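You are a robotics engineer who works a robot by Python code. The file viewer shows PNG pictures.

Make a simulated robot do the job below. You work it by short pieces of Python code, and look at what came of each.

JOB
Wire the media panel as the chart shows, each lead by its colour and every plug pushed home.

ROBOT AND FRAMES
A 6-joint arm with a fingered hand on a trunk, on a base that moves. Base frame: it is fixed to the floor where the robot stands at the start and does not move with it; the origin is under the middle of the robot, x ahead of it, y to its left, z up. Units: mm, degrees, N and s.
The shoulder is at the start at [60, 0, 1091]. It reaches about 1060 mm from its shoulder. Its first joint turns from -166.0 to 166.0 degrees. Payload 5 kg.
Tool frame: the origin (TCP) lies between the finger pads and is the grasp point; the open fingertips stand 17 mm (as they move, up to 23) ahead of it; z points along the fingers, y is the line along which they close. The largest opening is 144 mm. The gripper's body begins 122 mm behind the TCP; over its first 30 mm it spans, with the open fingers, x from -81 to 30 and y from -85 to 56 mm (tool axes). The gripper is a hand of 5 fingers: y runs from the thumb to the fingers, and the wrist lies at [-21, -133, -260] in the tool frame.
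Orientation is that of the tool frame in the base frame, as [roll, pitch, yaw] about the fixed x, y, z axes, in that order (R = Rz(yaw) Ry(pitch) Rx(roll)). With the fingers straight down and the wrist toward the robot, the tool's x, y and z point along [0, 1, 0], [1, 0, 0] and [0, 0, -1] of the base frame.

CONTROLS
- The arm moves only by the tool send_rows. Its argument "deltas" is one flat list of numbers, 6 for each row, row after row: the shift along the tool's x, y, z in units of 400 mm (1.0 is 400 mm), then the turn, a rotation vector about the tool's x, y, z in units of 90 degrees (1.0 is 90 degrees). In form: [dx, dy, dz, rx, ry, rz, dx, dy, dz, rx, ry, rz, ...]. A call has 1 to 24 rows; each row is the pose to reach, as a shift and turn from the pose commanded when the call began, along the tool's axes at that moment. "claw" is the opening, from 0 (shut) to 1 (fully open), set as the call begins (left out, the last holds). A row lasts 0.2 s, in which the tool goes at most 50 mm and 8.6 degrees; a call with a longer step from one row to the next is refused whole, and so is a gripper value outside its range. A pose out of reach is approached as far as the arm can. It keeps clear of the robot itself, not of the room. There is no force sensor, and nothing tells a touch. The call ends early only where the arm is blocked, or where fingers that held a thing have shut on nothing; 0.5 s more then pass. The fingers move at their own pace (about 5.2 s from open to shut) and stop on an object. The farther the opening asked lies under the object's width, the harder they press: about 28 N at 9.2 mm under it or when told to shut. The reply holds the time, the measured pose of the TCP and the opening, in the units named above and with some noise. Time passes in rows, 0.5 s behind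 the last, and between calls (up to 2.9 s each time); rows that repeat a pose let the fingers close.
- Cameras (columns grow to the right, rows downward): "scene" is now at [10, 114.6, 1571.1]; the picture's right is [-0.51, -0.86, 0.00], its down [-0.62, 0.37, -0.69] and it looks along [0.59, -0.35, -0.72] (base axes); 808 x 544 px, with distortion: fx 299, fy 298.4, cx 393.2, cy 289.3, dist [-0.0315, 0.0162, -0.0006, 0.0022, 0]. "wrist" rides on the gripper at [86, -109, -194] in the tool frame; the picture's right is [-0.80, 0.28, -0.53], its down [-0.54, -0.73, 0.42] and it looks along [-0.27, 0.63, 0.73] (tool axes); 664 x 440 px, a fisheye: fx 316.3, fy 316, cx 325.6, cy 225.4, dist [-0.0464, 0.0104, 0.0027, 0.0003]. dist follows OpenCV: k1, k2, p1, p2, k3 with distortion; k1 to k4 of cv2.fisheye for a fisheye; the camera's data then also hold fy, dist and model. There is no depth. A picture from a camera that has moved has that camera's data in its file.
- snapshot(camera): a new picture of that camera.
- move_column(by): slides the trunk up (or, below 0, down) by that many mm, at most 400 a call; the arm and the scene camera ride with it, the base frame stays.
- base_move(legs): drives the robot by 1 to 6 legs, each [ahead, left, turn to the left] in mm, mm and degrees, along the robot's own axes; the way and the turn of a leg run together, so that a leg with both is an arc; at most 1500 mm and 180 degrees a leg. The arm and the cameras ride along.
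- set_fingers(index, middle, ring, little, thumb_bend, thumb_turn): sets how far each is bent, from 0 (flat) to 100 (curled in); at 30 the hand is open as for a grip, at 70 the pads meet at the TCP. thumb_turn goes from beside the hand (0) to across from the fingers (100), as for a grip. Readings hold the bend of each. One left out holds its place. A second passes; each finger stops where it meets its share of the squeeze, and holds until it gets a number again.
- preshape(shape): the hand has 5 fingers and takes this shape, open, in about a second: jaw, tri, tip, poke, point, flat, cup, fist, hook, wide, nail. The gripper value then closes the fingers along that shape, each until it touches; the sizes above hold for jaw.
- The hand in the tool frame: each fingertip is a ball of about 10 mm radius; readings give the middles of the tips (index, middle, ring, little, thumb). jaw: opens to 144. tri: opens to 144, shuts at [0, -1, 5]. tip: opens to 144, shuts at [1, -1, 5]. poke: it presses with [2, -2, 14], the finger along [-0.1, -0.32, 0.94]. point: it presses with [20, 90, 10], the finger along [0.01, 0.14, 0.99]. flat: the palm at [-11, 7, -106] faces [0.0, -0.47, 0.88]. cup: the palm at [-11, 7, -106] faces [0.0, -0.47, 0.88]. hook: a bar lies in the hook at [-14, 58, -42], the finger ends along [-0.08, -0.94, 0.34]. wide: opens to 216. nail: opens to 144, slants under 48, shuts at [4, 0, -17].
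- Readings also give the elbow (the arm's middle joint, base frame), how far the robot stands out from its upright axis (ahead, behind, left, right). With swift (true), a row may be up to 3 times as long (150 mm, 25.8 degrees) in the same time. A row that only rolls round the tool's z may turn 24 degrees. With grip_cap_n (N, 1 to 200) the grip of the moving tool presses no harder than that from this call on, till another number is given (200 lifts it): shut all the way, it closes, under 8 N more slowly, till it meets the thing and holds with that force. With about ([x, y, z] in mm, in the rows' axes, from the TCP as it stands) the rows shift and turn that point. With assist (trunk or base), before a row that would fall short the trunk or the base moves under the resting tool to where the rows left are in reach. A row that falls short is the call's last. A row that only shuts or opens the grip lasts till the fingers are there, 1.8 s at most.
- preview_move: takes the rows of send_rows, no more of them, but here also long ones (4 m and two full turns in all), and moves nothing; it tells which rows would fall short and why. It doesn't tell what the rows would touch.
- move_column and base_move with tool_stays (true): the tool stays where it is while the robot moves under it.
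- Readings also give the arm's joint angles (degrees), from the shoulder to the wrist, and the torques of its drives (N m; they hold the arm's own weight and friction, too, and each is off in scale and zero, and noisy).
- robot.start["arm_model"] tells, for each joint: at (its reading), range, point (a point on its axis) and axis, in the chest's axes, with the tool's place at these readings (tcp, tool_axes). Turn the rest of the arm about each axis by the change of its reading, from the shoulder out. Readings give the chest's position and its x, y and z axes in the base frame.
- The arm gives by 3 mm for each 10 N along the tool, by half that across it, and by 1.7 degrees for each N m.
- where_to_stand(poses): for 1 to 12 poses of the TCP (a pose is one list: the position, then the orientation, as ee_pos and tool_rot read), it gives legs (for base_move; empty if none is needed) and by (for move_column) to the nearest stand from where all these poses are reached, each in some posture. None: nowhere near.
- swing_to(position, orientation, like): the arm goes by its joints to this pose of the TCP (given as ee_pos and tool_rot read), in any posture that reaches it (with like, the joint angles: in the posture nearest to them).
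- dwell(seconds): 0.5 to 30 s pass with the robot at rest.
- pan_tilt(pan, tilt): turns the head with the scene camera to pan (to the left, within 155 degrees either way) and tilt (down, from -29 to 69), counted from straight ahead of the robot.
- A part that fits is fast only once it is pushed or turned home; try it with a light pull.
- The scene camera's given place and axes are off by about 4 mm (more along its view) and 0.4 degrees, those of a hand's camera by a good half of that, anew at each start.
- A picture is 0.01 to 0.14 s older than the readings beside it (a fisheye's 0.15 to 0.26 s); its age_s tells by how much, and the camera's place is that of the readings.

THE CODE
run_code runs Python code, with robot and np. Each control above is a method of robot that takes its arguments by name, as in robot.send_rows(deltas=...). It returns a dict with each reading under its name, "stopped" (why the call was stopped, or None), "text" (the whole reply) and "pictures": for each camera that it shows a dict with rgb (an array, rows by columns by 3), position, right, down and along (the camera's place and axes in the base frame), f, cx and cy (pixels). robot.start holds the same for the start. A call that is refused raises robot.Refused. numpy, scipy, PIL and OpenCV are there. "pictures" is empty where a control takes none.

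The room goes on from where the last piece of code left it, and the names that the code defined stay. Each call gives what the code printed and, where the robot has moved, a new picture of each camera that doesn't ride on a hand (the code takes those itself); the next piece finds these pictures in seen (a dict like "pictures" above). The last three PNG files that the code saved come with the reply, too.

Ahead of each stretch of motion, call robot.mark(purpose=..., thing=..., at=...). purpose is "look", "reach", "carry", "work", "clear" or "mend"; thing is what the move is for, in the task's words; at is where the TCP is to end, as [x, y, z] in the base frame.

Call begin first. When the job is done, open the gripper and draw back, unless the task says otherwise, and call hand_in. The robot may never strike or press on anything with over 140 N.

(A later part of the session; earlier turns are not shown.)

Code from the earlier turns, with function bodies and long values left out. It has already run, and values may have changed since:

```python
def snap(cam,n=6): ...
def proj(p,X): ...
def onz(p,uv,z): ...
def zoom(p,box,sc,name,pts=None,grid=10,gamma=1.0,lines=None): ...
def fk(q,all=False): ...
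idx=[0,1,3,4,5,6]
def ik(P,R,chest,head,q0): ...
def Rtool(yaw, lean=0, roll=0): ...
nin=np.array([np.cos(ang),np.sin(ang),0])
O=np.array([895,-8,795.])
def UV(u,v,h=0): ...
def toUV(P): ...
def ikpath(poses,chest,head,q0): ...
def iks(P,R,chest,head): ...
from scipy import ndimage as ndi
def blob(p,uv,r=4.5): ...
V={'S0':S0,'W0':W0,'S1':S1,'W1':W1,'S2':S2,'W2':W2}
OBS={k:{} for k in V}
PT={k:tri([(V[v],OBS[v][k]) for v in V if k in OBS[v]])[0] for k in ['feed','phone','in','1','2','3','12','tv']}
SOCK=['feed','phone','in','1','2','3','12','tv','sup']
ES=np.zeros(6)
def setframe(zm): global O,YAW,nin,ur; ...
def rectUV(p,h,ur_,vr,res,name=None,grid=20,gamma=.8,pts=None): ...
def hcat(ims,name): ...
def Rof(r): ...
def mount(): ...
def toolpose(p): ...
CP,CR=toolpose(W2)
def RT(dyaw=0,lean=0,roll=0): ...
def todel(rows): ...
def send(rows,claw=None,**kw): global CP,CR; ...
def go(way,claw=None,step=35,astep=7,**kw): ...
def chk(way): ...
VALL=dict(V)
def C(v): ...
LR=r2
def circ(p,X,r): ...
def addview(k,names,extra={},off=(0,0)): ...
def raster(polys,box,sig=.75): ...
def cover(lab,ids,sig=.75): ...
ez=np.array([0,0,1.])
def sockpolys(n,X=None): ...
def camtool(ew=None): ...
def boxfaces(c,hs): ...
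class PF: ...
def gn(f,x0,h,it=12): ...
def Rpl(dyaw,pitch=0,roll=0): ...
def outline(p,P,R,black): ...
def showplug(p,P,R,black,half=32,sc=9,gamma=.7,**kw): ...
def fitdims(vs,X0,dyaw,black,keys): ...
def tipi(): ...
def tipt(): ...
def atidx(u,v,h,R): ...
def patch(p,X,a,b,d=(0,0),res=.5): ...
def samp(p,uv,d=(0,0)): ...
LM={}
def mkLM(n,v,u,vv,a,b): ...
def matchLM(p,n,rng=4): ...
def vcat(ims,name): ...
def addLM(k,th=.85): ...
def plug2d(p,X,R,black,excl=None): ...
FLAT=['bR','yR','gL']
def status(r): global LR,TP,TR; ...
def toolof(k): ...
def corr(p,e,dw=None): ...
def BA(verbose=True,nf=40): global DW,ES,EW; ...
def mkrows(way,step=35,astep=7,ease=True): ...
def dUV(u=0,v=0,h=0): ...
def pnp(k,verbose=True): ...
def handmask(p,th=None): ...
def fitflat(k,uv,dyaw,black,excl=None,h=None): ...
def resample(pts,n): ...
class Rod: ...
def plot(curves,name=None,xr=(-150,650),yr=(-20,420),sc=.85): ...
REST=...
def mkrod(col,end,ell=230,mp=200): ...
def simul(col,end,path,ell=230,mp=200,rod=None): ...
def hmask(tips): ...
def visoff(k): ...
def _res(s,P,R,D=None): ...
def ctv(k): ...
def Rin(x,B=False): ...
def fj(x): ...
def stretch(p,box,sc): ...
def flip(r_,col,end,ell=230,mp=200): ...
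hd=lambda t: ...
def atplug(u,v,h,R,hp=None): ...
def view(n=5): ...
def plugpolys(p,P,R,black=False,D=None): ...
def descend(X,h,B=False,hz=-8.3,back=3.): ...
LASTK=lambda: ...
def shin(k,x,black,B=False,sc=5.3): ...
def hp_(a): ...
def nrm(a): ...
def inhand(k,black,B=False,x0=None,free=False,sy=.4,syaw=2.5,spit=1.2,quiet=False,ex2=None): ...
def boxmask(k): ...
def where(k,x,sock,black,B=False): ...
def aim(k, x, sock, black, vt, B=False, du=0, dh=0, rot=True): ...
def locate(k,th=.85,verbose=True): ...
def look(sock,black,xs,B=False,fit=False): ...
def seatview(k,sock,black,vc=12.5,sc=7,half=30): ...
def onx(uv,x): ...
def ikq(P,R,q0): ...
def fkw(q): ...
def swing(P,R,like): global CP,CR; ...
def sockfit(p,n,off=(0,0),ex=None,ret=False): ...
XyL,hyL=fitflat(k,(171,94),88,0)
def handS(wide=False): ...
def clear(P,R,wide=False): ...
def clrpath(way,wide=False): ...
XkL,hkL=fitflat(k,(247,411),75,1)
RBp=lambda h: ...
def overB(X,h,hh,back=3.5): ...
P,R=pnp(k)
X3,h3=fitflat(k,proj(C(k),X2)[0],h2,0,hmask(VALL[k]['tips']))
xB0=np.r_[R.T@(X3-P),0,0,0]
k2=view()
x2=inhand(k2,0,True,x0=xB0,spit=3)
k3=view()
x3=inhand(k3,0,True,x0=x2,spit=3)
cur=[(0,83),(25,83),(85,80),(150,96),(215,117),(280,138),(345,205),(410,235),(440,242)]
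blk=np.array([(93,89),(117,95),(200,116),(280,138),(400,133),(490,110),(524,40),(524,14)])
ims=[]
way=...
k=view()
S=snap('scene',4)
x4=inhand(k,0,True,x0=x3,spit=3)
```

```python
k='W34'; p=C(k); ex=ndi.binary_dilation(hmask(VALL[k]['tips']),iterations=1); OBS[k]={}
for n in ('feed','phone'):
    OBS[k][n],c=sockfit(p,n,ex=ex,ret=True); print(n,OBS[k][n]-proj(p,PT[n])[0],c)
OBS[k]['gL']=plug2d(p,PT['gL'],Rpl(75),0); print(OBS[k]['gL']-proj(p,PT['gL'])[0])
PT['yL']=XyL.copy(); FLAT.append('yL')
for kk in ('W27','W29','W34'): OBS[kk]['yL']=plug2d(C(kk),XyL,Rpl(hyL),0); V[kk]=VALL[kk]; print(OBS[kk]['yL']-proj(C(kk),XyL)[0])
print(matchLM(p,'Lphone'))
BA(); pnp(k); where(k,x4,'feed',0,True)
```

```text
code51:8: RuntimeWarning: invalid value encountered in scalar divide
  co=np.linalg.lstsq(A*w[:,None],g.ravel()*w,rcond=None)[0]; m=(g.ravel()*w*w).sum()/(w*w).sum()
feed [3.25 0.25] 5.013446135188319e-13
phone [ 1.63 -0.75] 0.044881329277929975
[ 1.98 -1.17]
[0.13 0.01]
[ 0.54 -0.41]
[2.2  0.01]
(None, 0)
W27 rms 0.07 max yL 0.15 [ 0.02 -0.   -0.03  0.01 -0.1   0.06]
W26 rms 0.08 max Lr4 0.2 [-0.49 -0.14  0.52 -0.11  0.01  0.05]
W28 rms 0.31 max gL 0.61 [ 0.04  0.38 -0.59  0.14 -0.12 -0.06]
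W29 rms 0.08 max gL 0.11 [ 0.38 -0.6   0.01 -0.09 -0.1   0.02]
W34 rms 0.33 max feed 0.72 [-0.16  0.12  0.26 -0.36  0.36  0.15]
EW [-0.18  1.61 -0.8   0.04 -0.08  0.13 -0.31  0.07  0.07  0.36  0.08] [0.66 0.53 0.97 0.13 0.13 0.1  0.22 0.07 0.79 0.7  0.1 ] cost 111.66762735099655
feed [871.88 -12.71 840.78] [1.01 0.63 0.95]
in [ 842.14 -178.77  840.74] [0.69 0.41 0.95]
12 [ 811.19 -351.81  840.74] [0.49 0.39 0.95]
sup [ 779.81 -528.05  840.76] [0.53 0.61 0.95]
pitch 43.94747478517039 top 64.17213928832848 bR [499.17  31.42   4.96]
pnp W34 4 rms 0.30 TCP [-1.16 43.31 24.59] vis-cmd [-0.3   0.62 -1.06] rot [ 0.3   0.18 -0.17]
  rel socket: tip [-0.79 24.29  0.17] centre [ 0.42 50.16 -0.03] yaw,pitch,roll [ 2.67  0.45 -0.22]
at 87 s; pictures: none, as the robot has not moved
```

```python
OBS['W34'].pop('feed'); BA(); k='W34'; pnp(k); where(k,x4,'feed',0,True)
def sockview(k,n,half=22,sc=10):
    p=C(k); c=proj(p,PT[n])[0]; return zoom(p,(c[0]-half,c[1]-half,c[0]+half,c[1]+half),sc,None,gamma=.7,lines=[proj(p,np.r_[q,q[:1]]) for q in sockpolys(n)[1:]])
hcat([sockview('W34','feed'),sockview('W34','phone'),sockview('W28','feed')],'a.png')
```

```text
W27 rms 0.06 max gL 0.13 [ 0.14  0.25  0.36 -0.01 -0.03  0.05]
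W26 rms 0.09 max Lr4 0.2 [-0.49 -0.11  0.5  -0.1   0.    0.05]
W28 rms 0.18 max gL 0.35 [-0.06  0.38 -0.29  0.08 -0.08 -0.03]
W29 rms 0.04 max yL 0.06 [ 0.67 -0.32 -0.08 -0.05 -0.08 -0.02]
W34 rms 0.09 max gL 0.2 [-0.43 -0.42 -0.22 -0.01  0.13  0.02]
EW [-0.15  1.7  -0.51  0.07 -0.03  0.2  -0.39  0.08  0.3   0.21  0.11] [0.67 0.53 0.97 0.13 0.13 0.1  0.22 0.07 0.79 0.7  0.1 ] cost 86.60076036556808
feed [872.09 -12.49 840.56] [1.01 0.63 0.95]
in [ 842.28 -178.73  840.57] [0.69 0.4  0.95]
12 [ 811.22 -351.9   840.58] [0.5  0.39 0.95]
sup [ 779.72 -528.17  840.59] [0.53 0.61 0.95]
pitch 43.98155802917972 top 64.12606466288355 bR [499.74  31.29   4.42]
pnp W34 3 rms 0.06 TCP [-0.82 43.15 25.52] vis-cmd [-0.23  0.3  -0.31] rot [ 0.04 -0.02  0.11]
  rel socket: tip [-0.36 24.16  1.2 ] centre [ 0.79 50.03  0.9 ] yaw,pitch,roll [2.55 0.67 0.13]
at 87 s; pictures: a.png
```

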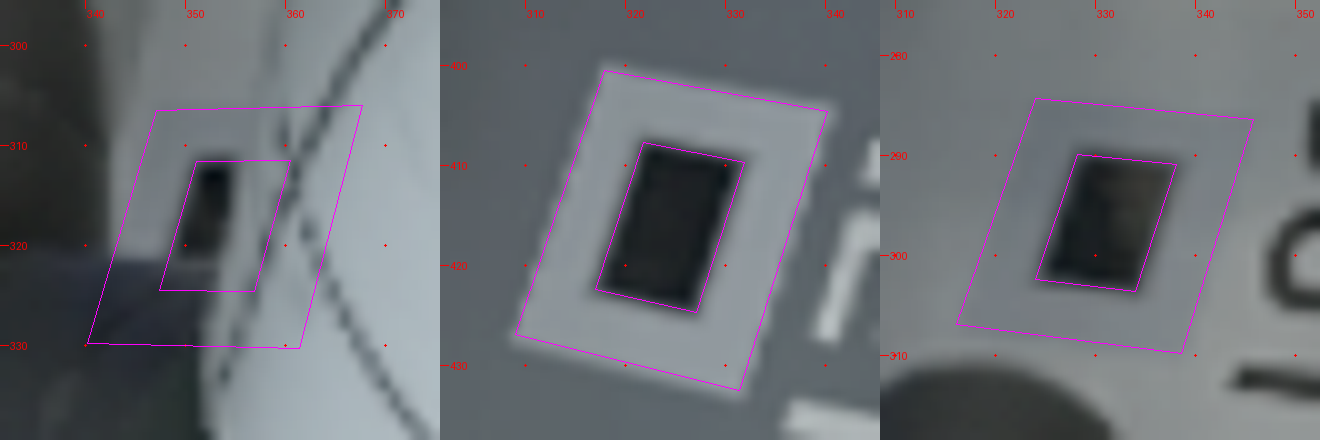

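```python
def locB(k):
    p=C(k); ex=ndi.binary_dilation(hmask(VALL[k]['tips']),iterations=2); OBS[k]={}
    OBS[k]['gL']=plug2d(p,PT['gL'],Rpl(75),0); OBS[k]['yL']=plug2d(p,PT['yL'],Rpl(hyL),0); pnp(k,False); p=C(k)
    OBS[k]['gL']=plug2d(p,PT['gL'],Rpl(75),0); OBS[k]['yL']=plug2d(p,PT['yL'],Rpl(hyL),0)
    uv,c=sockfit(p,'phone',ex=ex,ret=True)
    if .005<c<.12: OBS[k]['phone']=uv
    pnp(k)
Pa,Ra=aim('W34',x4,'feed',0,3,True); go([(Pa,Ra,8)])
k=view(); locB(k); x5=inhand(k,0,True,x0=x4,spit=3); where(k,x5,'feed',0,True); where(k,x4,'feed',0,True)
hcat([zoom(VALL[k],(60,100,460,440),2,None,grid=50,gamma=.7,pts=proj(C(k),[PT['feed'],PT['phone']])),shin(k,x5,0,True,sc=7)],'a.png')
```

```text
t 88.8 stop None | TCP uvh [-1.54 20.84 25.5 ] err cam [-0.49 -0.89  0.66] ee [-0.14 -0.61  1.09] rot err [-0.05 -0.07  0.38] [-0.03  0.04  0.32] grip 8.8
   idx [  4.5  12.7 -16.2] thumb [  2.7 -17.3 -18. ] uvh [-14.77  31.21  38.22] [15.24 31.87 40.59] q [-1.2, 19.4, 0.0, 108.8, -108.0, -40.2, 58.5] tq [0.08, -24.06, -1.87, -14.67, 1.63, 0.22, 0.17] chest [169.4, -127.9, 981.1]
view W35
pnp W35 3 rms 0.25 TCP [-2.04 21.84 24.29] vis-cmd [-0.99  0.1  -0.56] rot [-0.1  -0.06  0.35]
inhand W35 [  3.08  -2.46 -10.49   0.96   1.69  -2.77] mid [  3.6  -2.3 -17.1] rms 1.73 tip [-20.52  -2.03   0.17]
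  rel socket: tip [0.92 3.35 0.93] centre [ 0.06 29.24  0.44] yaw,pitch,roll [-1.89  1.09 -2.68]
  rel socket: tip [-0.68  2.81 -0.24] centre [-0.75 28.71 -0.26] yaw,pitch,roll [-0.15  0.04  0.22]
at 89 s; pictures: scene, a.png
```

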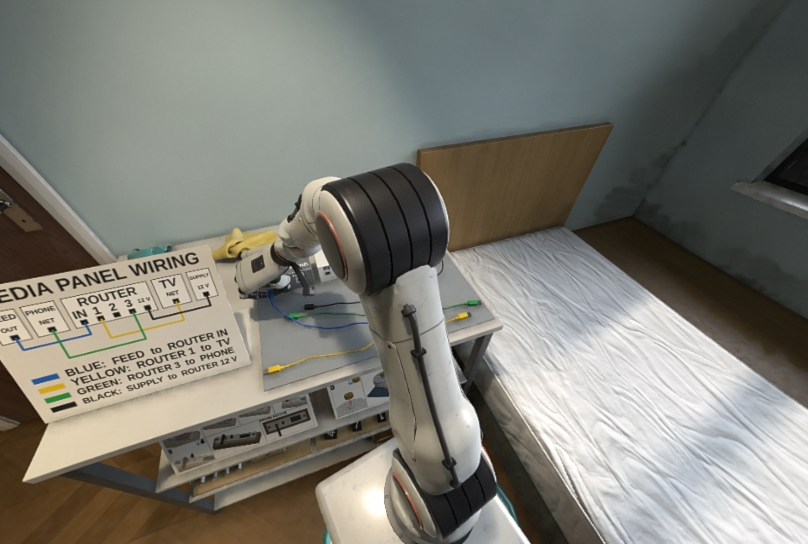

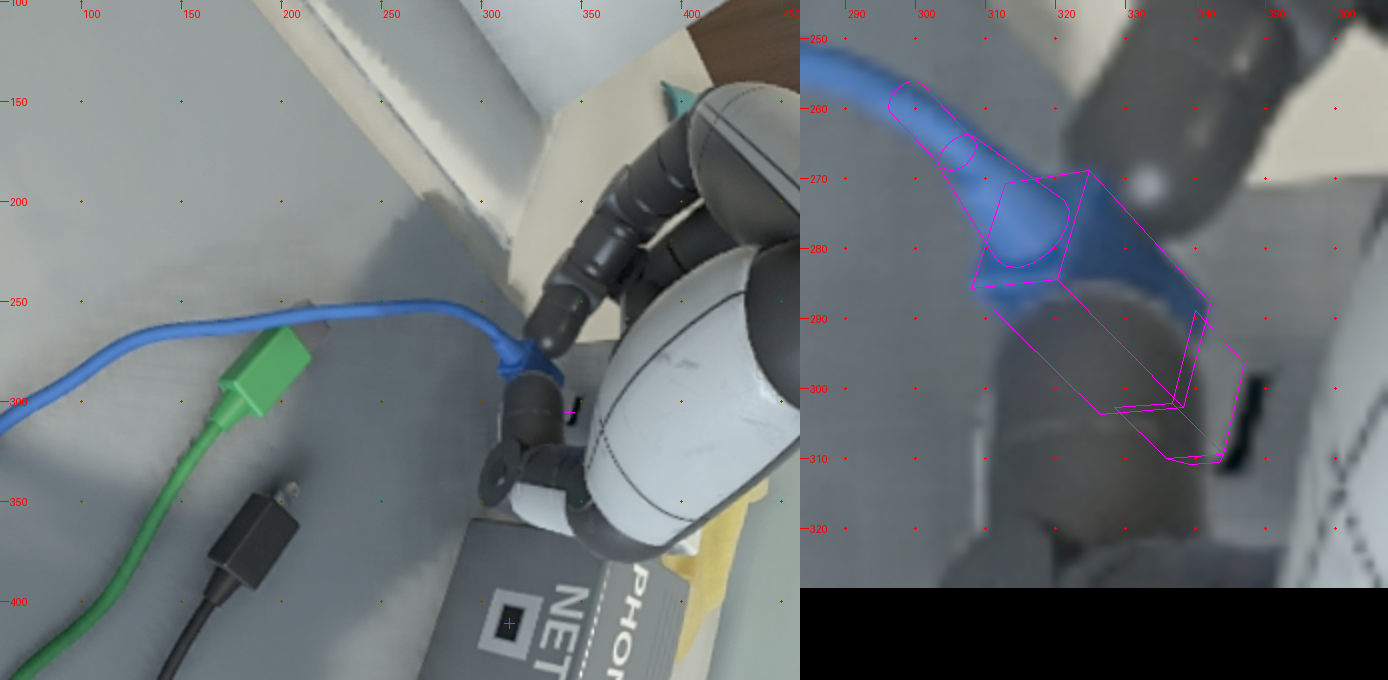

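```python
robot.mark(purpose='work',thing='left plug of the blue lead, into FEED OUT',at=(CP+17*nin).tolist())
go([(CP+dUV(-.2,-1.5,-.4),CR,3),(CP+dUV(-.2,-11,-.4),CR,2.5)])
def lookB(xs):
    k=view(); locB(k); x=inhand(k,0,True,x0=xs,spit=3); where(k,x,'feed',0,True)
    hcat([zoom(VALL[k],(60,100,460,440),2,None,grid=50,gamma=.7,pts=proj(C(k),[PT['feed'],PT['phone']])),shin(k,x,0,True,sc=7)],'a.png'); return k,x
k,x6=lookB(x5)
```

```text
t 90.7 stop None | TCP uvh [-1.3  10.2  24.43] err cam [-0.05 -0.54 -0.02] ee [-0.1   0.97  0.69] rot err [-0.01  0.01  0.4 ] [-0.03  0.04  0.32] grip 8.5
   idx [  7.   12.4 -15.6] thumb [  3.5 -16.1 -17.1] uvh [-14.34  22.55  35.53] [14.25 21.49 38.38] q [-0.9, 20.9, 0.0, 106.7, -108.6, -40.9, 59.5] tq [1.12, -24.74, -1.7, -15.22, 1.8, 0.76, -0.03] chest [169.4, -127.9, 981.1]
view W36
pnp W36 3 rms 0.28 TCP [-1.86 11.15 25.52] vis-cmd [-0.61  0.41  1.07] rot [-0.07 -0.1   0.36]
inhand W36 [ 4.03 -2.02 -9.58  2.65  0.56 -1.17] mid [  5.25  -1.85 -16.35] rms 1.85 tip [-19.34  -0.82   1.53]
  rel socket: tip [-0.13 -6.91  0.44] centre [-0.22 18.99  0.44] yaw,pitch,roll [-0.21  0.   -1.08]
at 91 s; pictures: scene, a.png
```

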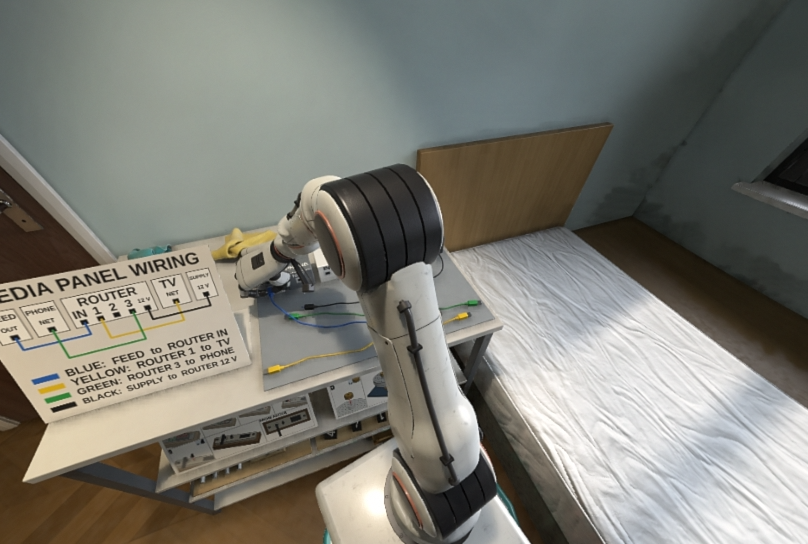

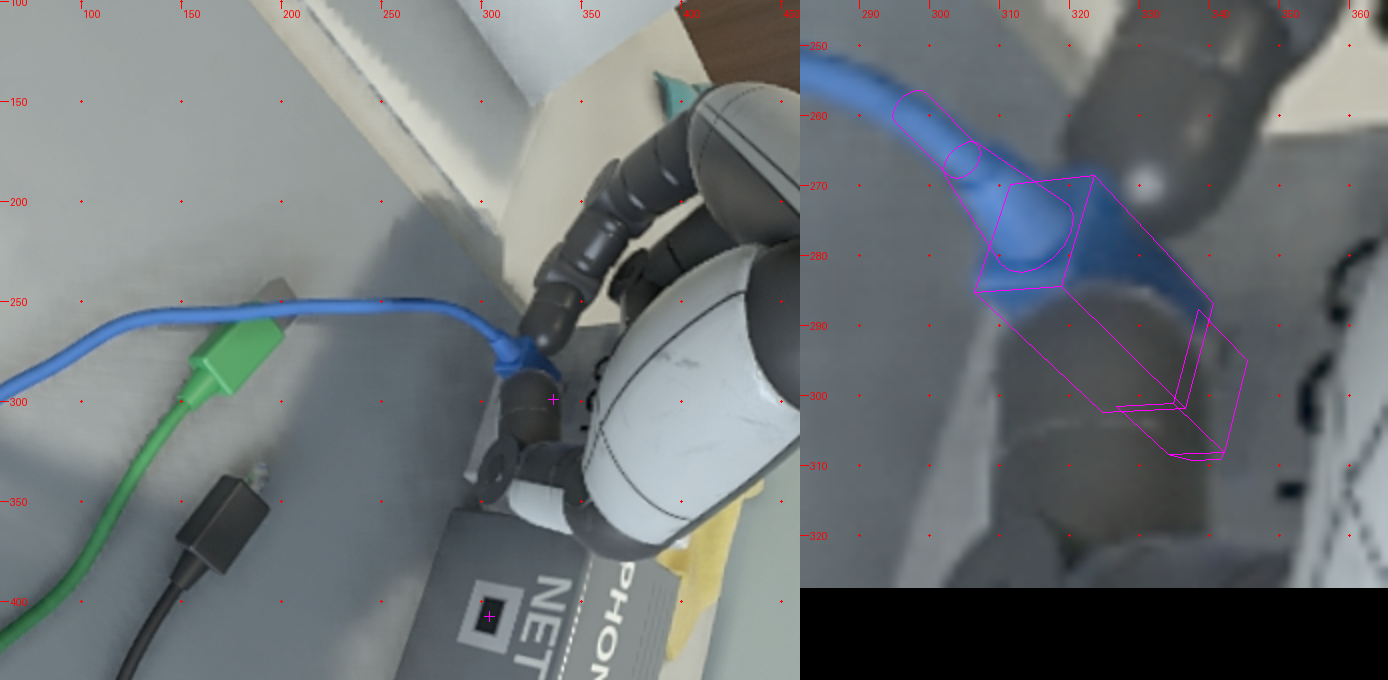

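```python
go([(CP+dUV(0,-12,-.4),CR,2.5)])
k,x7=lookB(x6); print(LR['fingertips'])
```

```text
t 92.2 stop None | TCP uvh [-1.74  3.78 23.79] err cam [-0.49  5.04 -0.26] ee [-1.88  4.75  1.49] rot err [-0.11 -0.06 -0.08] [-0.19 -0.06 -0.22] grip 9.3
   idx [  4.8  12.6 -16.3] thumb [  5.5 -16.5 -18.1] uvh [-14.83  14.55  36.43] [14.18 17.2  37.8 ] q [-0.8, 22.1, 0.0, 105.0, -109.3, -41.6, 60.1] tq [5.16, -26.55, -2.08, -19.64, 2.14, 3.31, -0.25] chest [169.4, -127.4, 981.7]
view W37
pnp W37 3 rms 0.30 TCP [-2.46  3.82 23.83] vis-cmd [-1.21  5.09 -0.21] rot [ 0.33 -0.71  0.57]
inhand W37 [  4.53  -2.01 -10.45  -0.34  -0.39   0.05] mid [  5.15  -1.95 -17.2 ] rms 2.22 tip [-18.67  -2.17   1.06]
  rel socket: tip [  0.64 -13.27  -0.91] centre [-0.97 12.58 -0.76] yaw,pitch,roll [-3.56 -0.33 -0.16]
[[4.8, 12.6, -16.3], [-12.0, -2.6, -82.8], [-36.2, -6.0, -93.9], [-53.2, -7.4, -101.2], [5.5, -16.5, -18.1]]
at 92 s; pictures: scene, a.png
```

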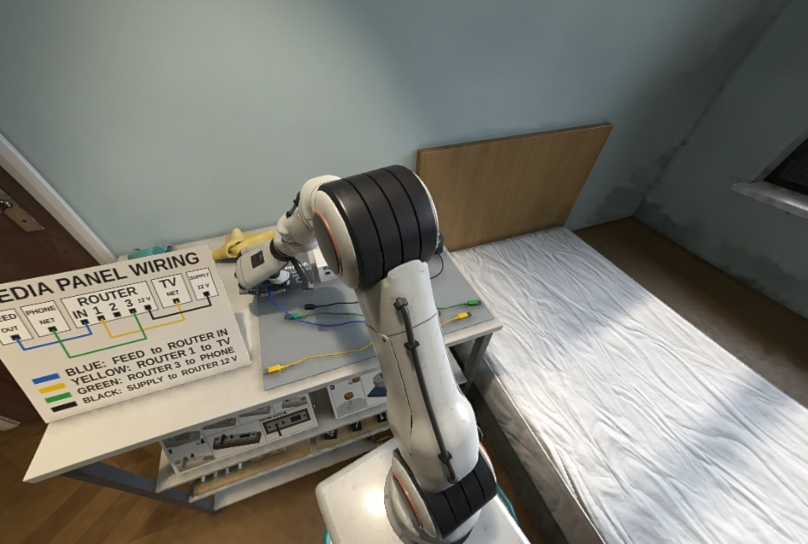

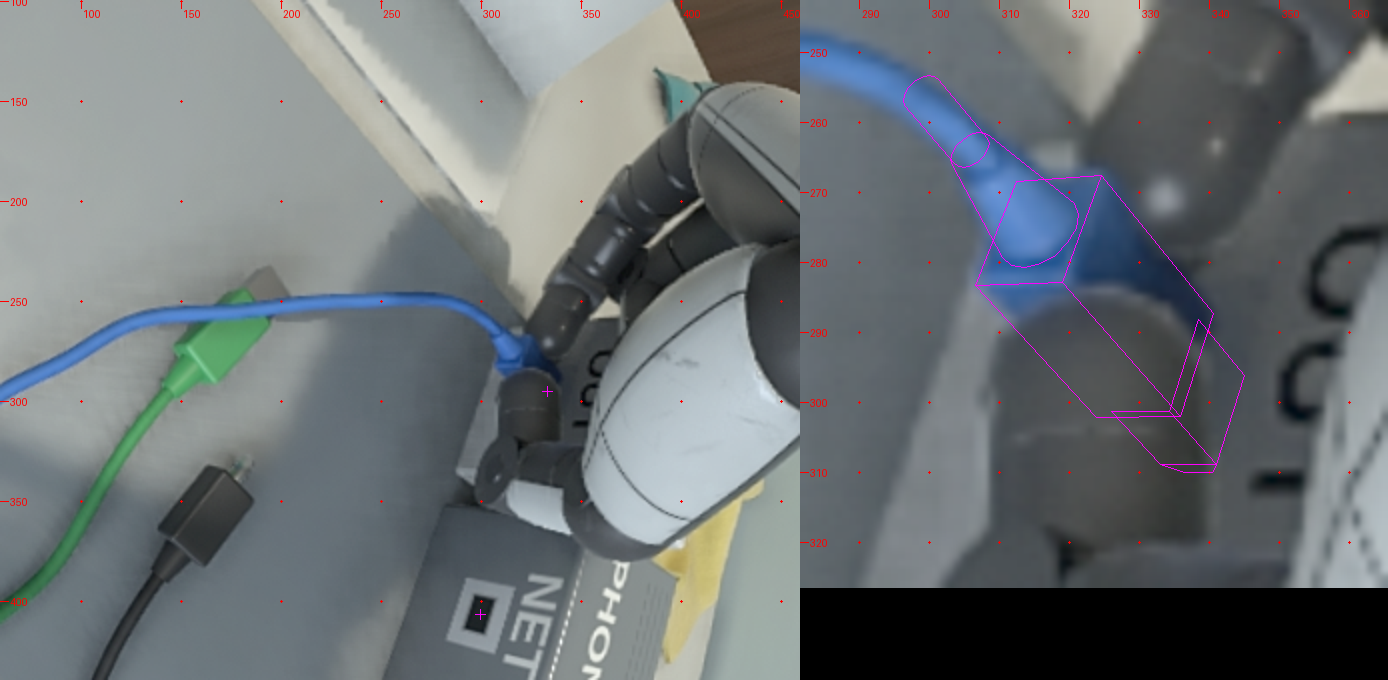

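```python
go([(CP+dUV(0,8.5,.3),CR,3)])
k,x8=lookB(x7)
```

```text
t 93.3 stop None | TCP uvh [-1.75  4.94 24.37] err cam [-0.5  -2.3   0.02] ee [-0.98 -0.45  0.39] rot err [-0.11 -0.08  0.28] [-0.11 -0.06  0.14] grip 8.3
   idx [  4.2  12.8 -15.8] thumb [  4.3 -16.4 -17.8] uvh [-15.03  14.88  36.85] [14.09 17.25 38.58] q [-0.8, 21.5, 0.0, 105.8, -108.8, -41.0, 59.7] tq [0.79, -24.97, -1.73, -12.97, 1.43, -0.19, 0.42] chest [170.9, -127.5, 980.5]
view W38
pnp W38 3 rms 0.35 TCP [-2.22  5.92 25.31] vis-cmd [-0.97 -1.31  0.96] rot [-0.17 -0.23  0.36]
inhand W38 [ 3.54 -1.68 -9.73  1.96 -0.11 -1.89] mid [  4.25  -1.8  -16.8 ] rms 1.91 tip [-19.71  -0.8    1.66]
  rel socket: tip [ -0.49 -12.5    0.32] centre [-0.88 13.39  0.56] yaw,pitch,roll [-0.86 -0.53 -1.73]
at 93 s; pictures: scene, a.png
```

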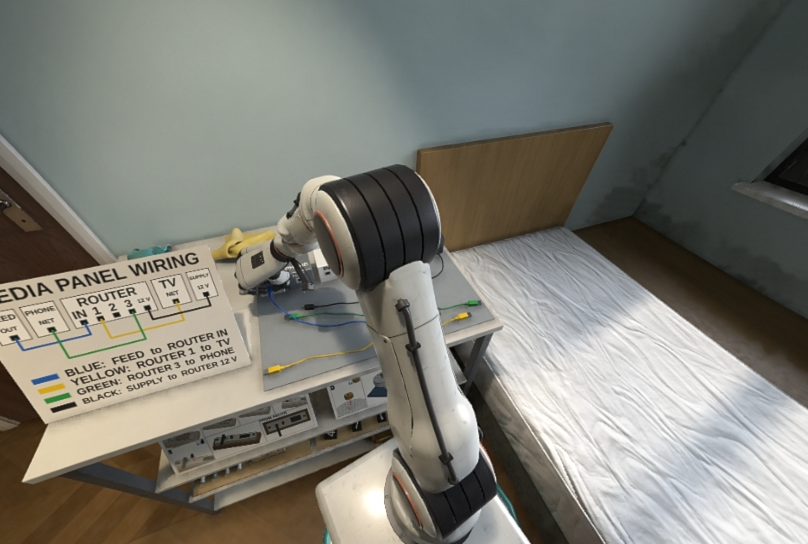

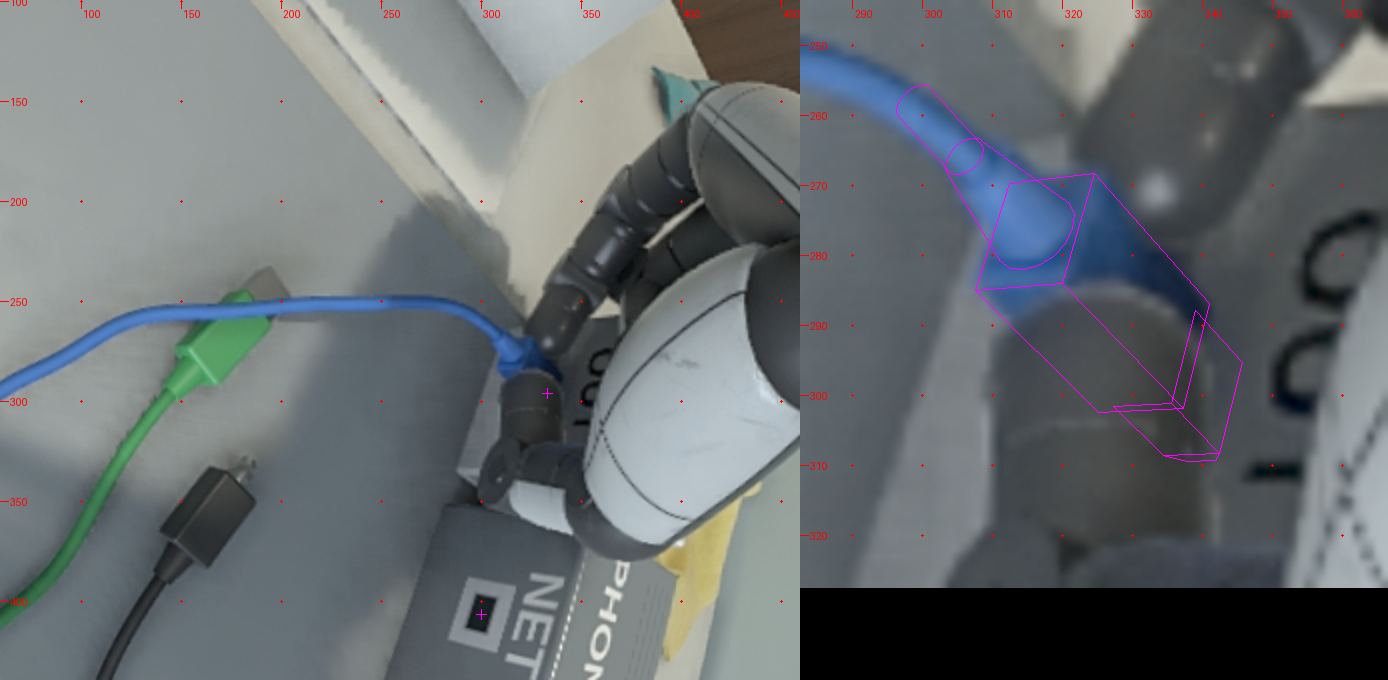

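```python
robot.mark(purpose='clear',thing='left plug of the blue lead',at=UV(45,75,85).tolist())
send([(CP,CR)],claw=.15)
way=[(CP+dUV(0,9,16),CR,9),(UV(50,80,88),RT(160,-20),25)]; clrpath(way); go(way)
k=view(); locB(k)
zoom(VALL[k],(0,0,664,440),2,'a.png',grid=50,gamma=.7); seatview(k,'feed',0,vc=13,sc=12).save('b.png')
XkL,hkL=fitflat(k,proj(C(k),XkL)[0],hkL,1)
for nm,P_,R_ in (('pre',XkL+dUV(0,0,60),RT(hkL)),('pick',XkL+dUV(0,0,-11),RT(hkL)),('12',UV(344,15,21),RT(0)),('in',UV(168,15,21),RT(0))):
    print(nm,[s[idx].round(0).tolist() for s in iks(P_,R_,LR['chest position'],-.1)])
chk([(XkL+dUV(0,0,30),RT(hkL))])
```

```text
t 94.8 stop None | TCP uvh [-0.59  6.67 24.69] err cam [ 0.66 -0.57  0.34] ee [ 0.33  0.63 -0.11] rot err [-0.08  0.    0.43] [-0.11  0.04  0.14] grip 22.2
   idx [  2.4  20.6 -16.2] thumb [  2.5 -22.2 -17.8] uvh [-21.61  14.71  38.34] [21.1  17.66 39.67] q [-0.9, 21.4, 0.0, 106.0, -109.0, -41.0, 59.9] tq [0.12, -25.43, -1.81, -15.04, 1.78, 0.31, 0.16] chest [170.4, -127.5, 980.6]
box 2.3 middle row 0 | chart 37.4 palm row 4 | mat 29.7 index row 0 | 
t 97.0 stop None | TCP uvh [50.41 79.11 89.31] err cam [ 0.41 -0.89  1.31] ee [-0.   -1.7   0.73] rot err [ 0.06 -0.2   0.12] [ 0.05 -0.1  -0.15] grip 22.2
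   idx [  2.4  20.6 -16.2] thumb [  2.5 -22.2 -17.8] uvh [ 28.36  79.39 103.68] [ 68.32  94.73 105.16] q [0.1, 3.1, 0.0, 118.6, -123.4, -36.4, 87.3] tq [-0.29, -17.7, -1.61, -16.49, 1.41, 1.05, 0.16] chest [169.4, -128.1, 981.5]
view W39
pnp W39 2 rms 0.01 TCP [49.37 79.29 88.3 ] vis-cmd [-0.63 -0.71  0.3 ] rot [ 0.07 -0.19  0.11]
plug at [92.7  89.3   4.42] heading 74.8 rms 0.89
pre [[-11.0, 3.0, 122.0, -52.0, 36.0, 59.0], [-11.0, 3.0, 122.0, 147.0, -36.0, -102.0]]
pick [[-11.0, 10.0, 125.0, -65.0, 29.0, 78.0], [-11.0, 10.0, 125.0, 129.0, -29.0, -87.0]]
12 [[8.0, 29.0, 93.0, -63.0, 78.0, 89.0], [8.0, 29.0, 93.0, 161.0, -78.0, -46.0]]
in [[-8.0, 34.0, 85.0, -63.0, 92.0, 94.0]]
rows 15 end q [   1.    2.    0.  133. -151.   -3.  172.] max joint step 19.0 max err 62.2 min q6 -34.0
at 97 s; pictures: scene, a.png, b.png
```

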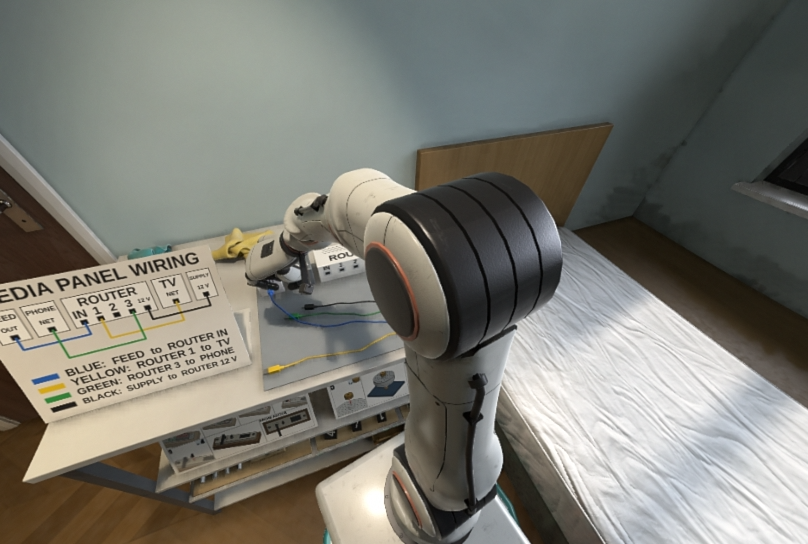

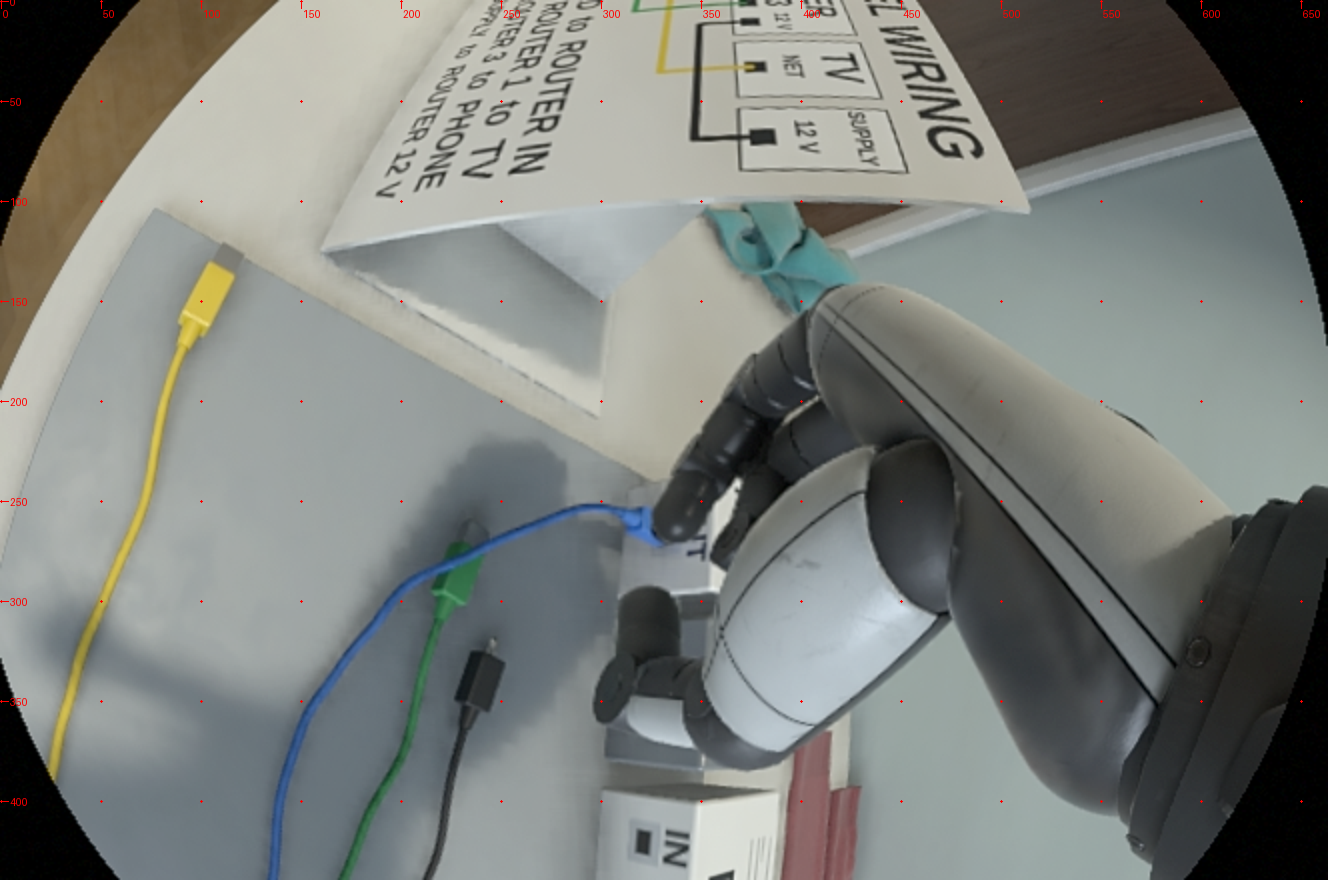

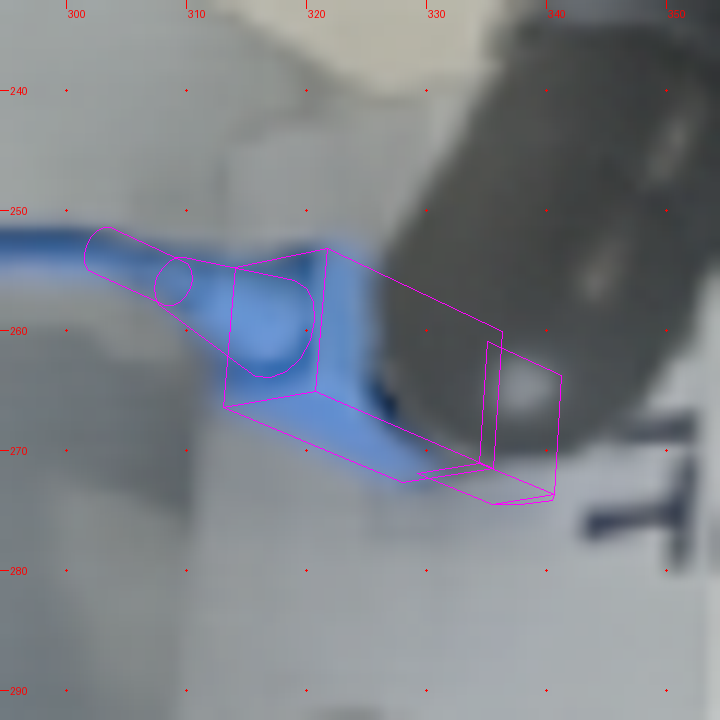

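```python
def swingchk(P,R,like):
    q,e=ikq(P,R,like); qa=np.array(LR['joint angles']); o=[clear(*fkw(qa+s*(q-qa))[:2]) for s in np.linspace(0,1,12)]
    m=[min(x[j] for x in o) for j in (0,2,4)]; print('swing clearances',np.round(m)); return min(m)
robot.mark(purpose='reach',thing='left plug of the black lead',at=(XkL+dUV(0,0,-11)).tolist())
lk=[-11,3,0,122,-52,36,59]
for hh,du,dv in ((40,0,3),(65,0,8),(95,10,20),(130,30,30)):
    P_=XkL+dUV(du+6,dv,hh)
    if swingchk(P_,RT(hkL),lk)>15 and swing(P_,RT(hkL),lk): break
k=view(); locate(k,.8)
zoom(VALL[k],(0,0,664,440),2,'a.png',grid=50,gamma=.7,pts=proj(C(k),[PT[n] for n in SOCK[:7]]),lines=outline(C(k),XkL,Rpl(hkL),1))
```

```text
swing clearances [27. 45. 49.]
t 99.8 stop None | TCP uvh [99.48 91.95 44.98] err cam [ 0.78 -0.34  0.56] ee [0.3  0.39 0.71] rot err [-0.05 -0.26  0.14] [ 0.   -0.1   0.07] grip 22.2
   idx [  2.4  20.6 -16.2] thumb [  2.5 -22.2 -17.8] uvh [102.53  71.45  61.19] [ 91.12 112.7   62.75] q [-10.2, 3.5, 0.0, 123.9, -55.0, 33.8, 63.4] tq [0.57, -18.08, -1.79, -15.07, -1.07, -0.83, 0.11] chest [169.4, -128.1, 981.5]
view W40
pnp W40 1 rms 0.02 TCP [99.31 92.37 45.29] vis-cmd [0.61 0.08 0.87] rot [-0.09 -0.33  0.22]
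at 100 s; pictures: scene, a.png
```

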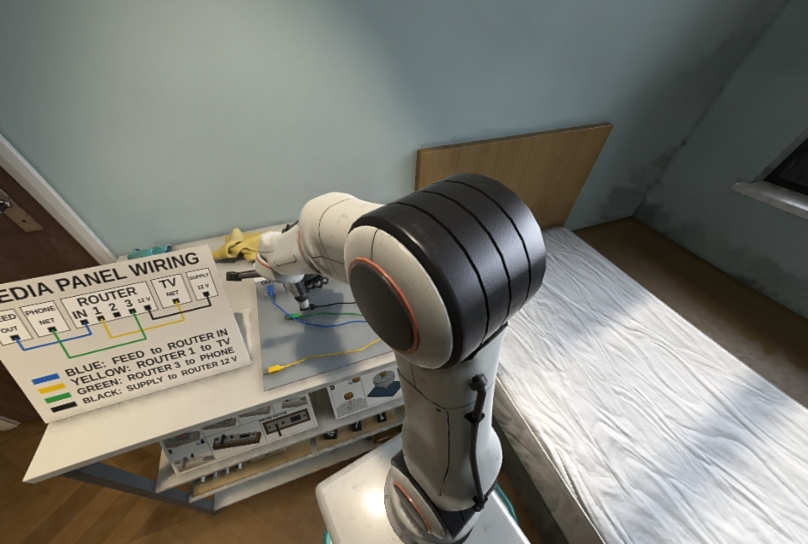

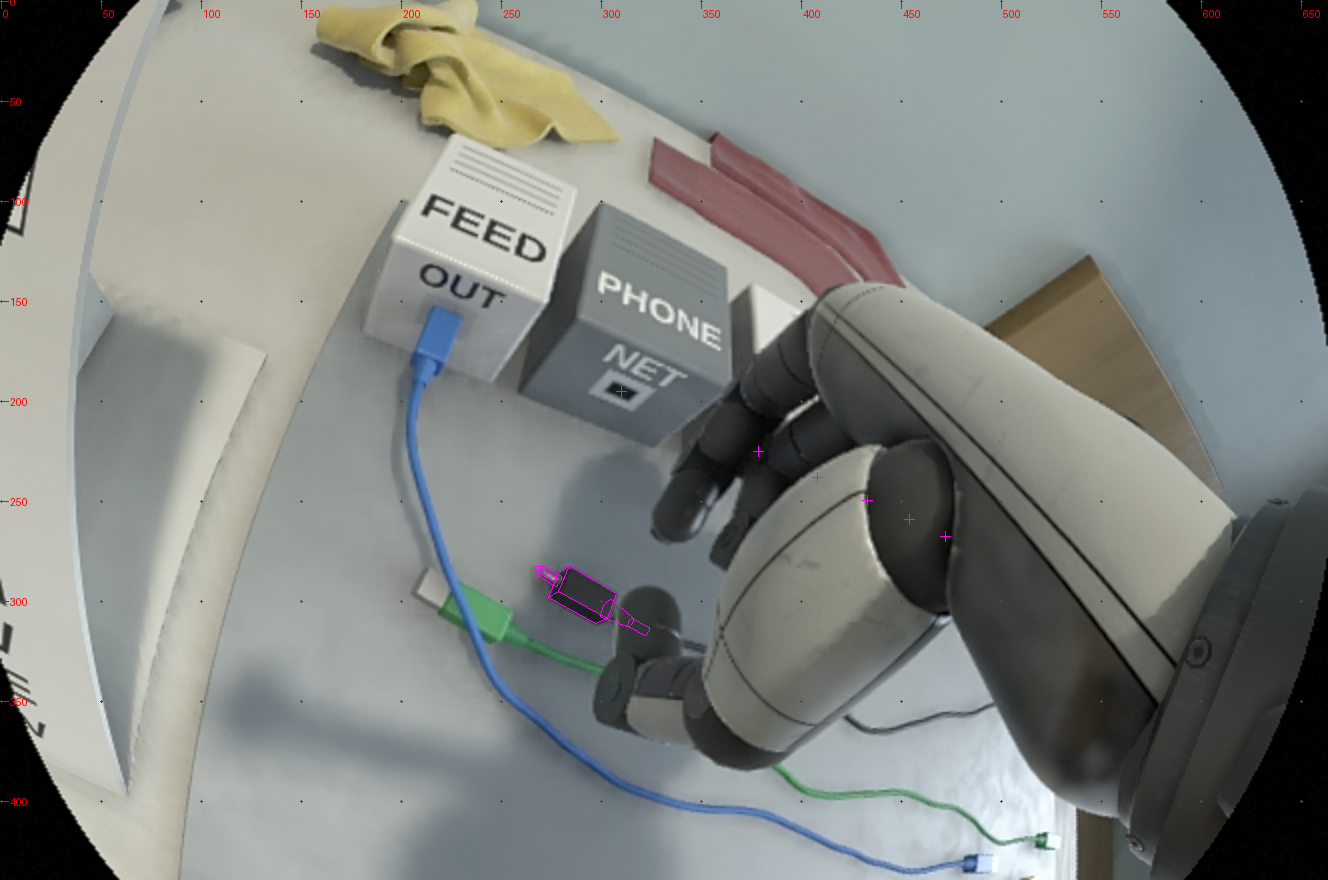

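```python
k='W40'; p=C(k); OBS[k]['phone']=sockfit(p,'phone')
for n in ('Lfeed','Lphone'):
    d,s=matchLM(p,n); print(n,d,s)
    if s>.7: OBS[k][n]=proj(p,PT[n])[0]+d
V[k]=VALL[k]; BA(False); pnp(k)
def mkLM2(n,v,u,vv,a,b):
    X=UV(u,vv,toUV(PT['Ltv'])[2]); p=C(v); PT[n]=X; LM[n]=(a,b,nrm(samp(p,patch(p,X,a,b)))); OBS[v][n]=proj(p,X)[0]; V[v]=VALL[v]
for a in (('Lp1',k,68,-22,16,12),('Lp2',k,104,-22,16,12),('Lf2',k,0,-22,29,13)): mkLM2(*a)
seatview(k,'feed',0,vc=13,sc=9).save('b.png')
X2,h2=fitflat(k,proj(C(k),XkL)[0],hkL,1,hmask(VALL[k]['tips']))
def descend(X,h,hz=-7.5,back=3.,dy=0.):
    ft=np.array(LR['fingertips']); m=(ft[0]+ft[4])/2; Rg=RT(h)
    tgt=X-Rg@np.array([m[0]+back,m[1]+dy,0])-(toolof(LASTK())[0]-CP)*[1,1,0]; tgt[2]=O[2]+hz
    go([(np.r_[tgt[:2],min(tgt[2]+15,CP[2]-1)],Rg,16),(tgt,Rg,7)])
descend(X2,h2,dy=-.5); k1=view(); x1=inhand(k1,1,free=True)
hcat([zoom(VALL[k1],(160,140,460,440),2,None,grid=50,gamma=.7),shin(k1,x1,1,sc=7)],'a.png')
```

```text
Lfeed [-0.06  0.25] 0.7653381
Lphone [-0.06  0.  ] 0.8165507
pnp W40 3 rms 0.02 TCP [99.31 92.54 45.56] vis-cmd [0.3  0.01 0.88] rot [-0.09 -0.29  0.23]
plug at [93.18 89.64  4.47] heading 74.0 rms 0.96
t 101.5 stop None | TCP uvh [100.98  90.6   -5.81] err cam [2.51 0.72 1.69] ee [ 1.14  1.35 -0.51] rot err [0.08 0.07 0.04] [ 0.1   0.2  -0.02] grip 22.2
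   idx [  2.4  20.6 -16.2] thumb [  2.5 -22.2 -17.8] uvh [104.4   70.13  10.37] [ 92.46 111.22  12.03] q [-10.0, 9.1, 0.0, 125.7, -64.8, 28.6, 78.2] tq [-0.02, -19.52, -1.8, -14.05, -0.99, -0.34, 0.14] chest [169.4, -128.0, 981.5]
view W41
inhand W41 [  7.08  -0.64 -11.01  -0.43  -0.11  -0.29] mid [  2.45  -0.8  -17.  ] rms 1.33 tip [ 30.58  -0.47 -10.96]
at 102 s; pictures: scene, b.png, a.png
```

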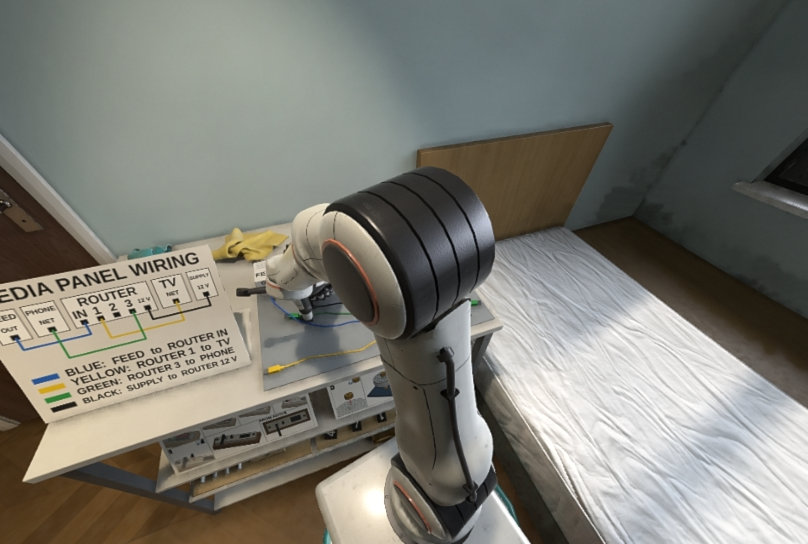

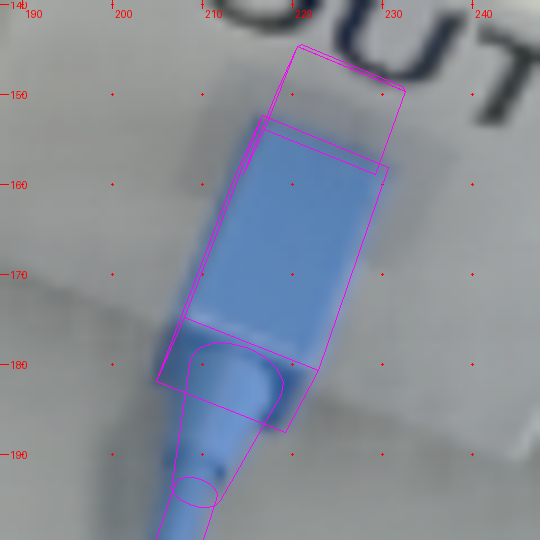

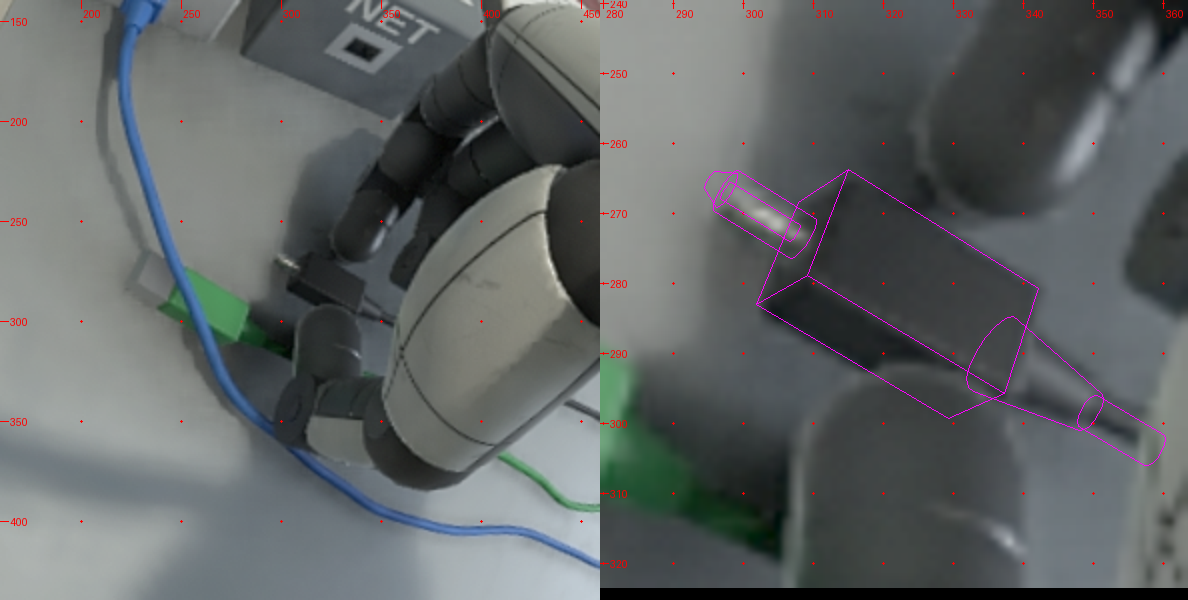

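```python
print('blue R approx',toUV(onz(C('W40'),(487,432),O[2]+5)))
def grab(black,thing,at):
    send([(CP+dUV(0,0,-.8),CR)],claw=0,grip_cap_n=10)
    if LR['grip_width']>18: send([(CP,CR)],claw=0)
    robot.mark(purpose='carry',thing=thing,at=at)
grab(1,'left plug of the black lead, to ROUTER 12 V',(PT['12']-18*nin-11*ez).tolist())
HP=np.array([6.5,-1.5,-11])
way=[(CP+dUV(0,0,14),CR,8),(atplug(115,92,50,RT(70)),RT(70),22),(atplug(255,85,66,RT(30)),RT(30),30)]; clrpath(way); chk(way)
go(way,claw=0,grip_cap_n=22); k=view(); locate(k,.75); x3=inhand(k,1,x0=x1)
zoom(VALL[k],(0,0,664,440),2,'a.png',grid=50,gamma=.7,pts=proj(C(k),[PT[n] for n in SOCK[1:8]])); shin(k,x3,1,sc=8).save('b.png')
```

```text
blue R approx [403.79 234.08   5.  ]
t 103.6 stop None | TCP uvh [100.7   89.59  -6.75] err cam [ 2.22 -0.3   1.55] ee [0.42 0.16 1.99] rot err [0.09 0.08 0.19] [ 0.1   0.2  -0.02] grip 8.6
   idx [  4.2  13.4 -15.8] thumb [  3.  -17.1 -18.1] uvh [100.44  75.53   9.03] [ 93.07 105.15  11.38] q [-10.1, 9.3, 0.0, 125.6, -64.9, 28.7, 78.4] tq [0.4, -18.61, -1.97, -13.89, -0.89, -0.66, 0.08] chest [169.3, -128.1, 981.5]
box 26.1 index row 0 | chart 62.8 camera row 0 | mat -1.1 index row 0 | 
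rows 12 end q [  1.   8.   0. 118. -63.  59.  83.] max joint step 4.7 max err 0.0 min q6 29.0
t 106.3 stop None | TCP uvh [260.54  88.86  54.59] err cam [ 0.99 -1.02 -0.41] ee [ 0.34 -1.23  0.79] rot err [ 0.4  -0.2  -0.03] [ 0.3  -0.2  -0.18] grip 7.5
   idx [  3.6  13.8 -15.7] thumb [  3.2 -15.6 -17.9] uvh [270.75  78.73  70.18] [245.51  93.77  72.59] q [1.0, 7.5, 0.0, 117.3, -62.0, 59.4, 81.8] tq [-0.39, -19.3, -1.75, -14.58, -1.9, -0.21, 0.13] chest [169.5, -128.4, 981.5]
view W42
pnp W42 12 rms 0.35 TCP [258.36  89.64  56.17] vis-cmd [-1.19 -0.24  1.17] rot [ 0.53 -0.01  0.04]
inhand W42 [ 5.22 -0.46 -9.4   3.69  2.06  3.6 ] mid [  3.4  -0.9 -16.8] rms 2.29 tip [ 28.65  -1.97 -10.25]
at 106 s; pictures: scene, a.png, b.png
```

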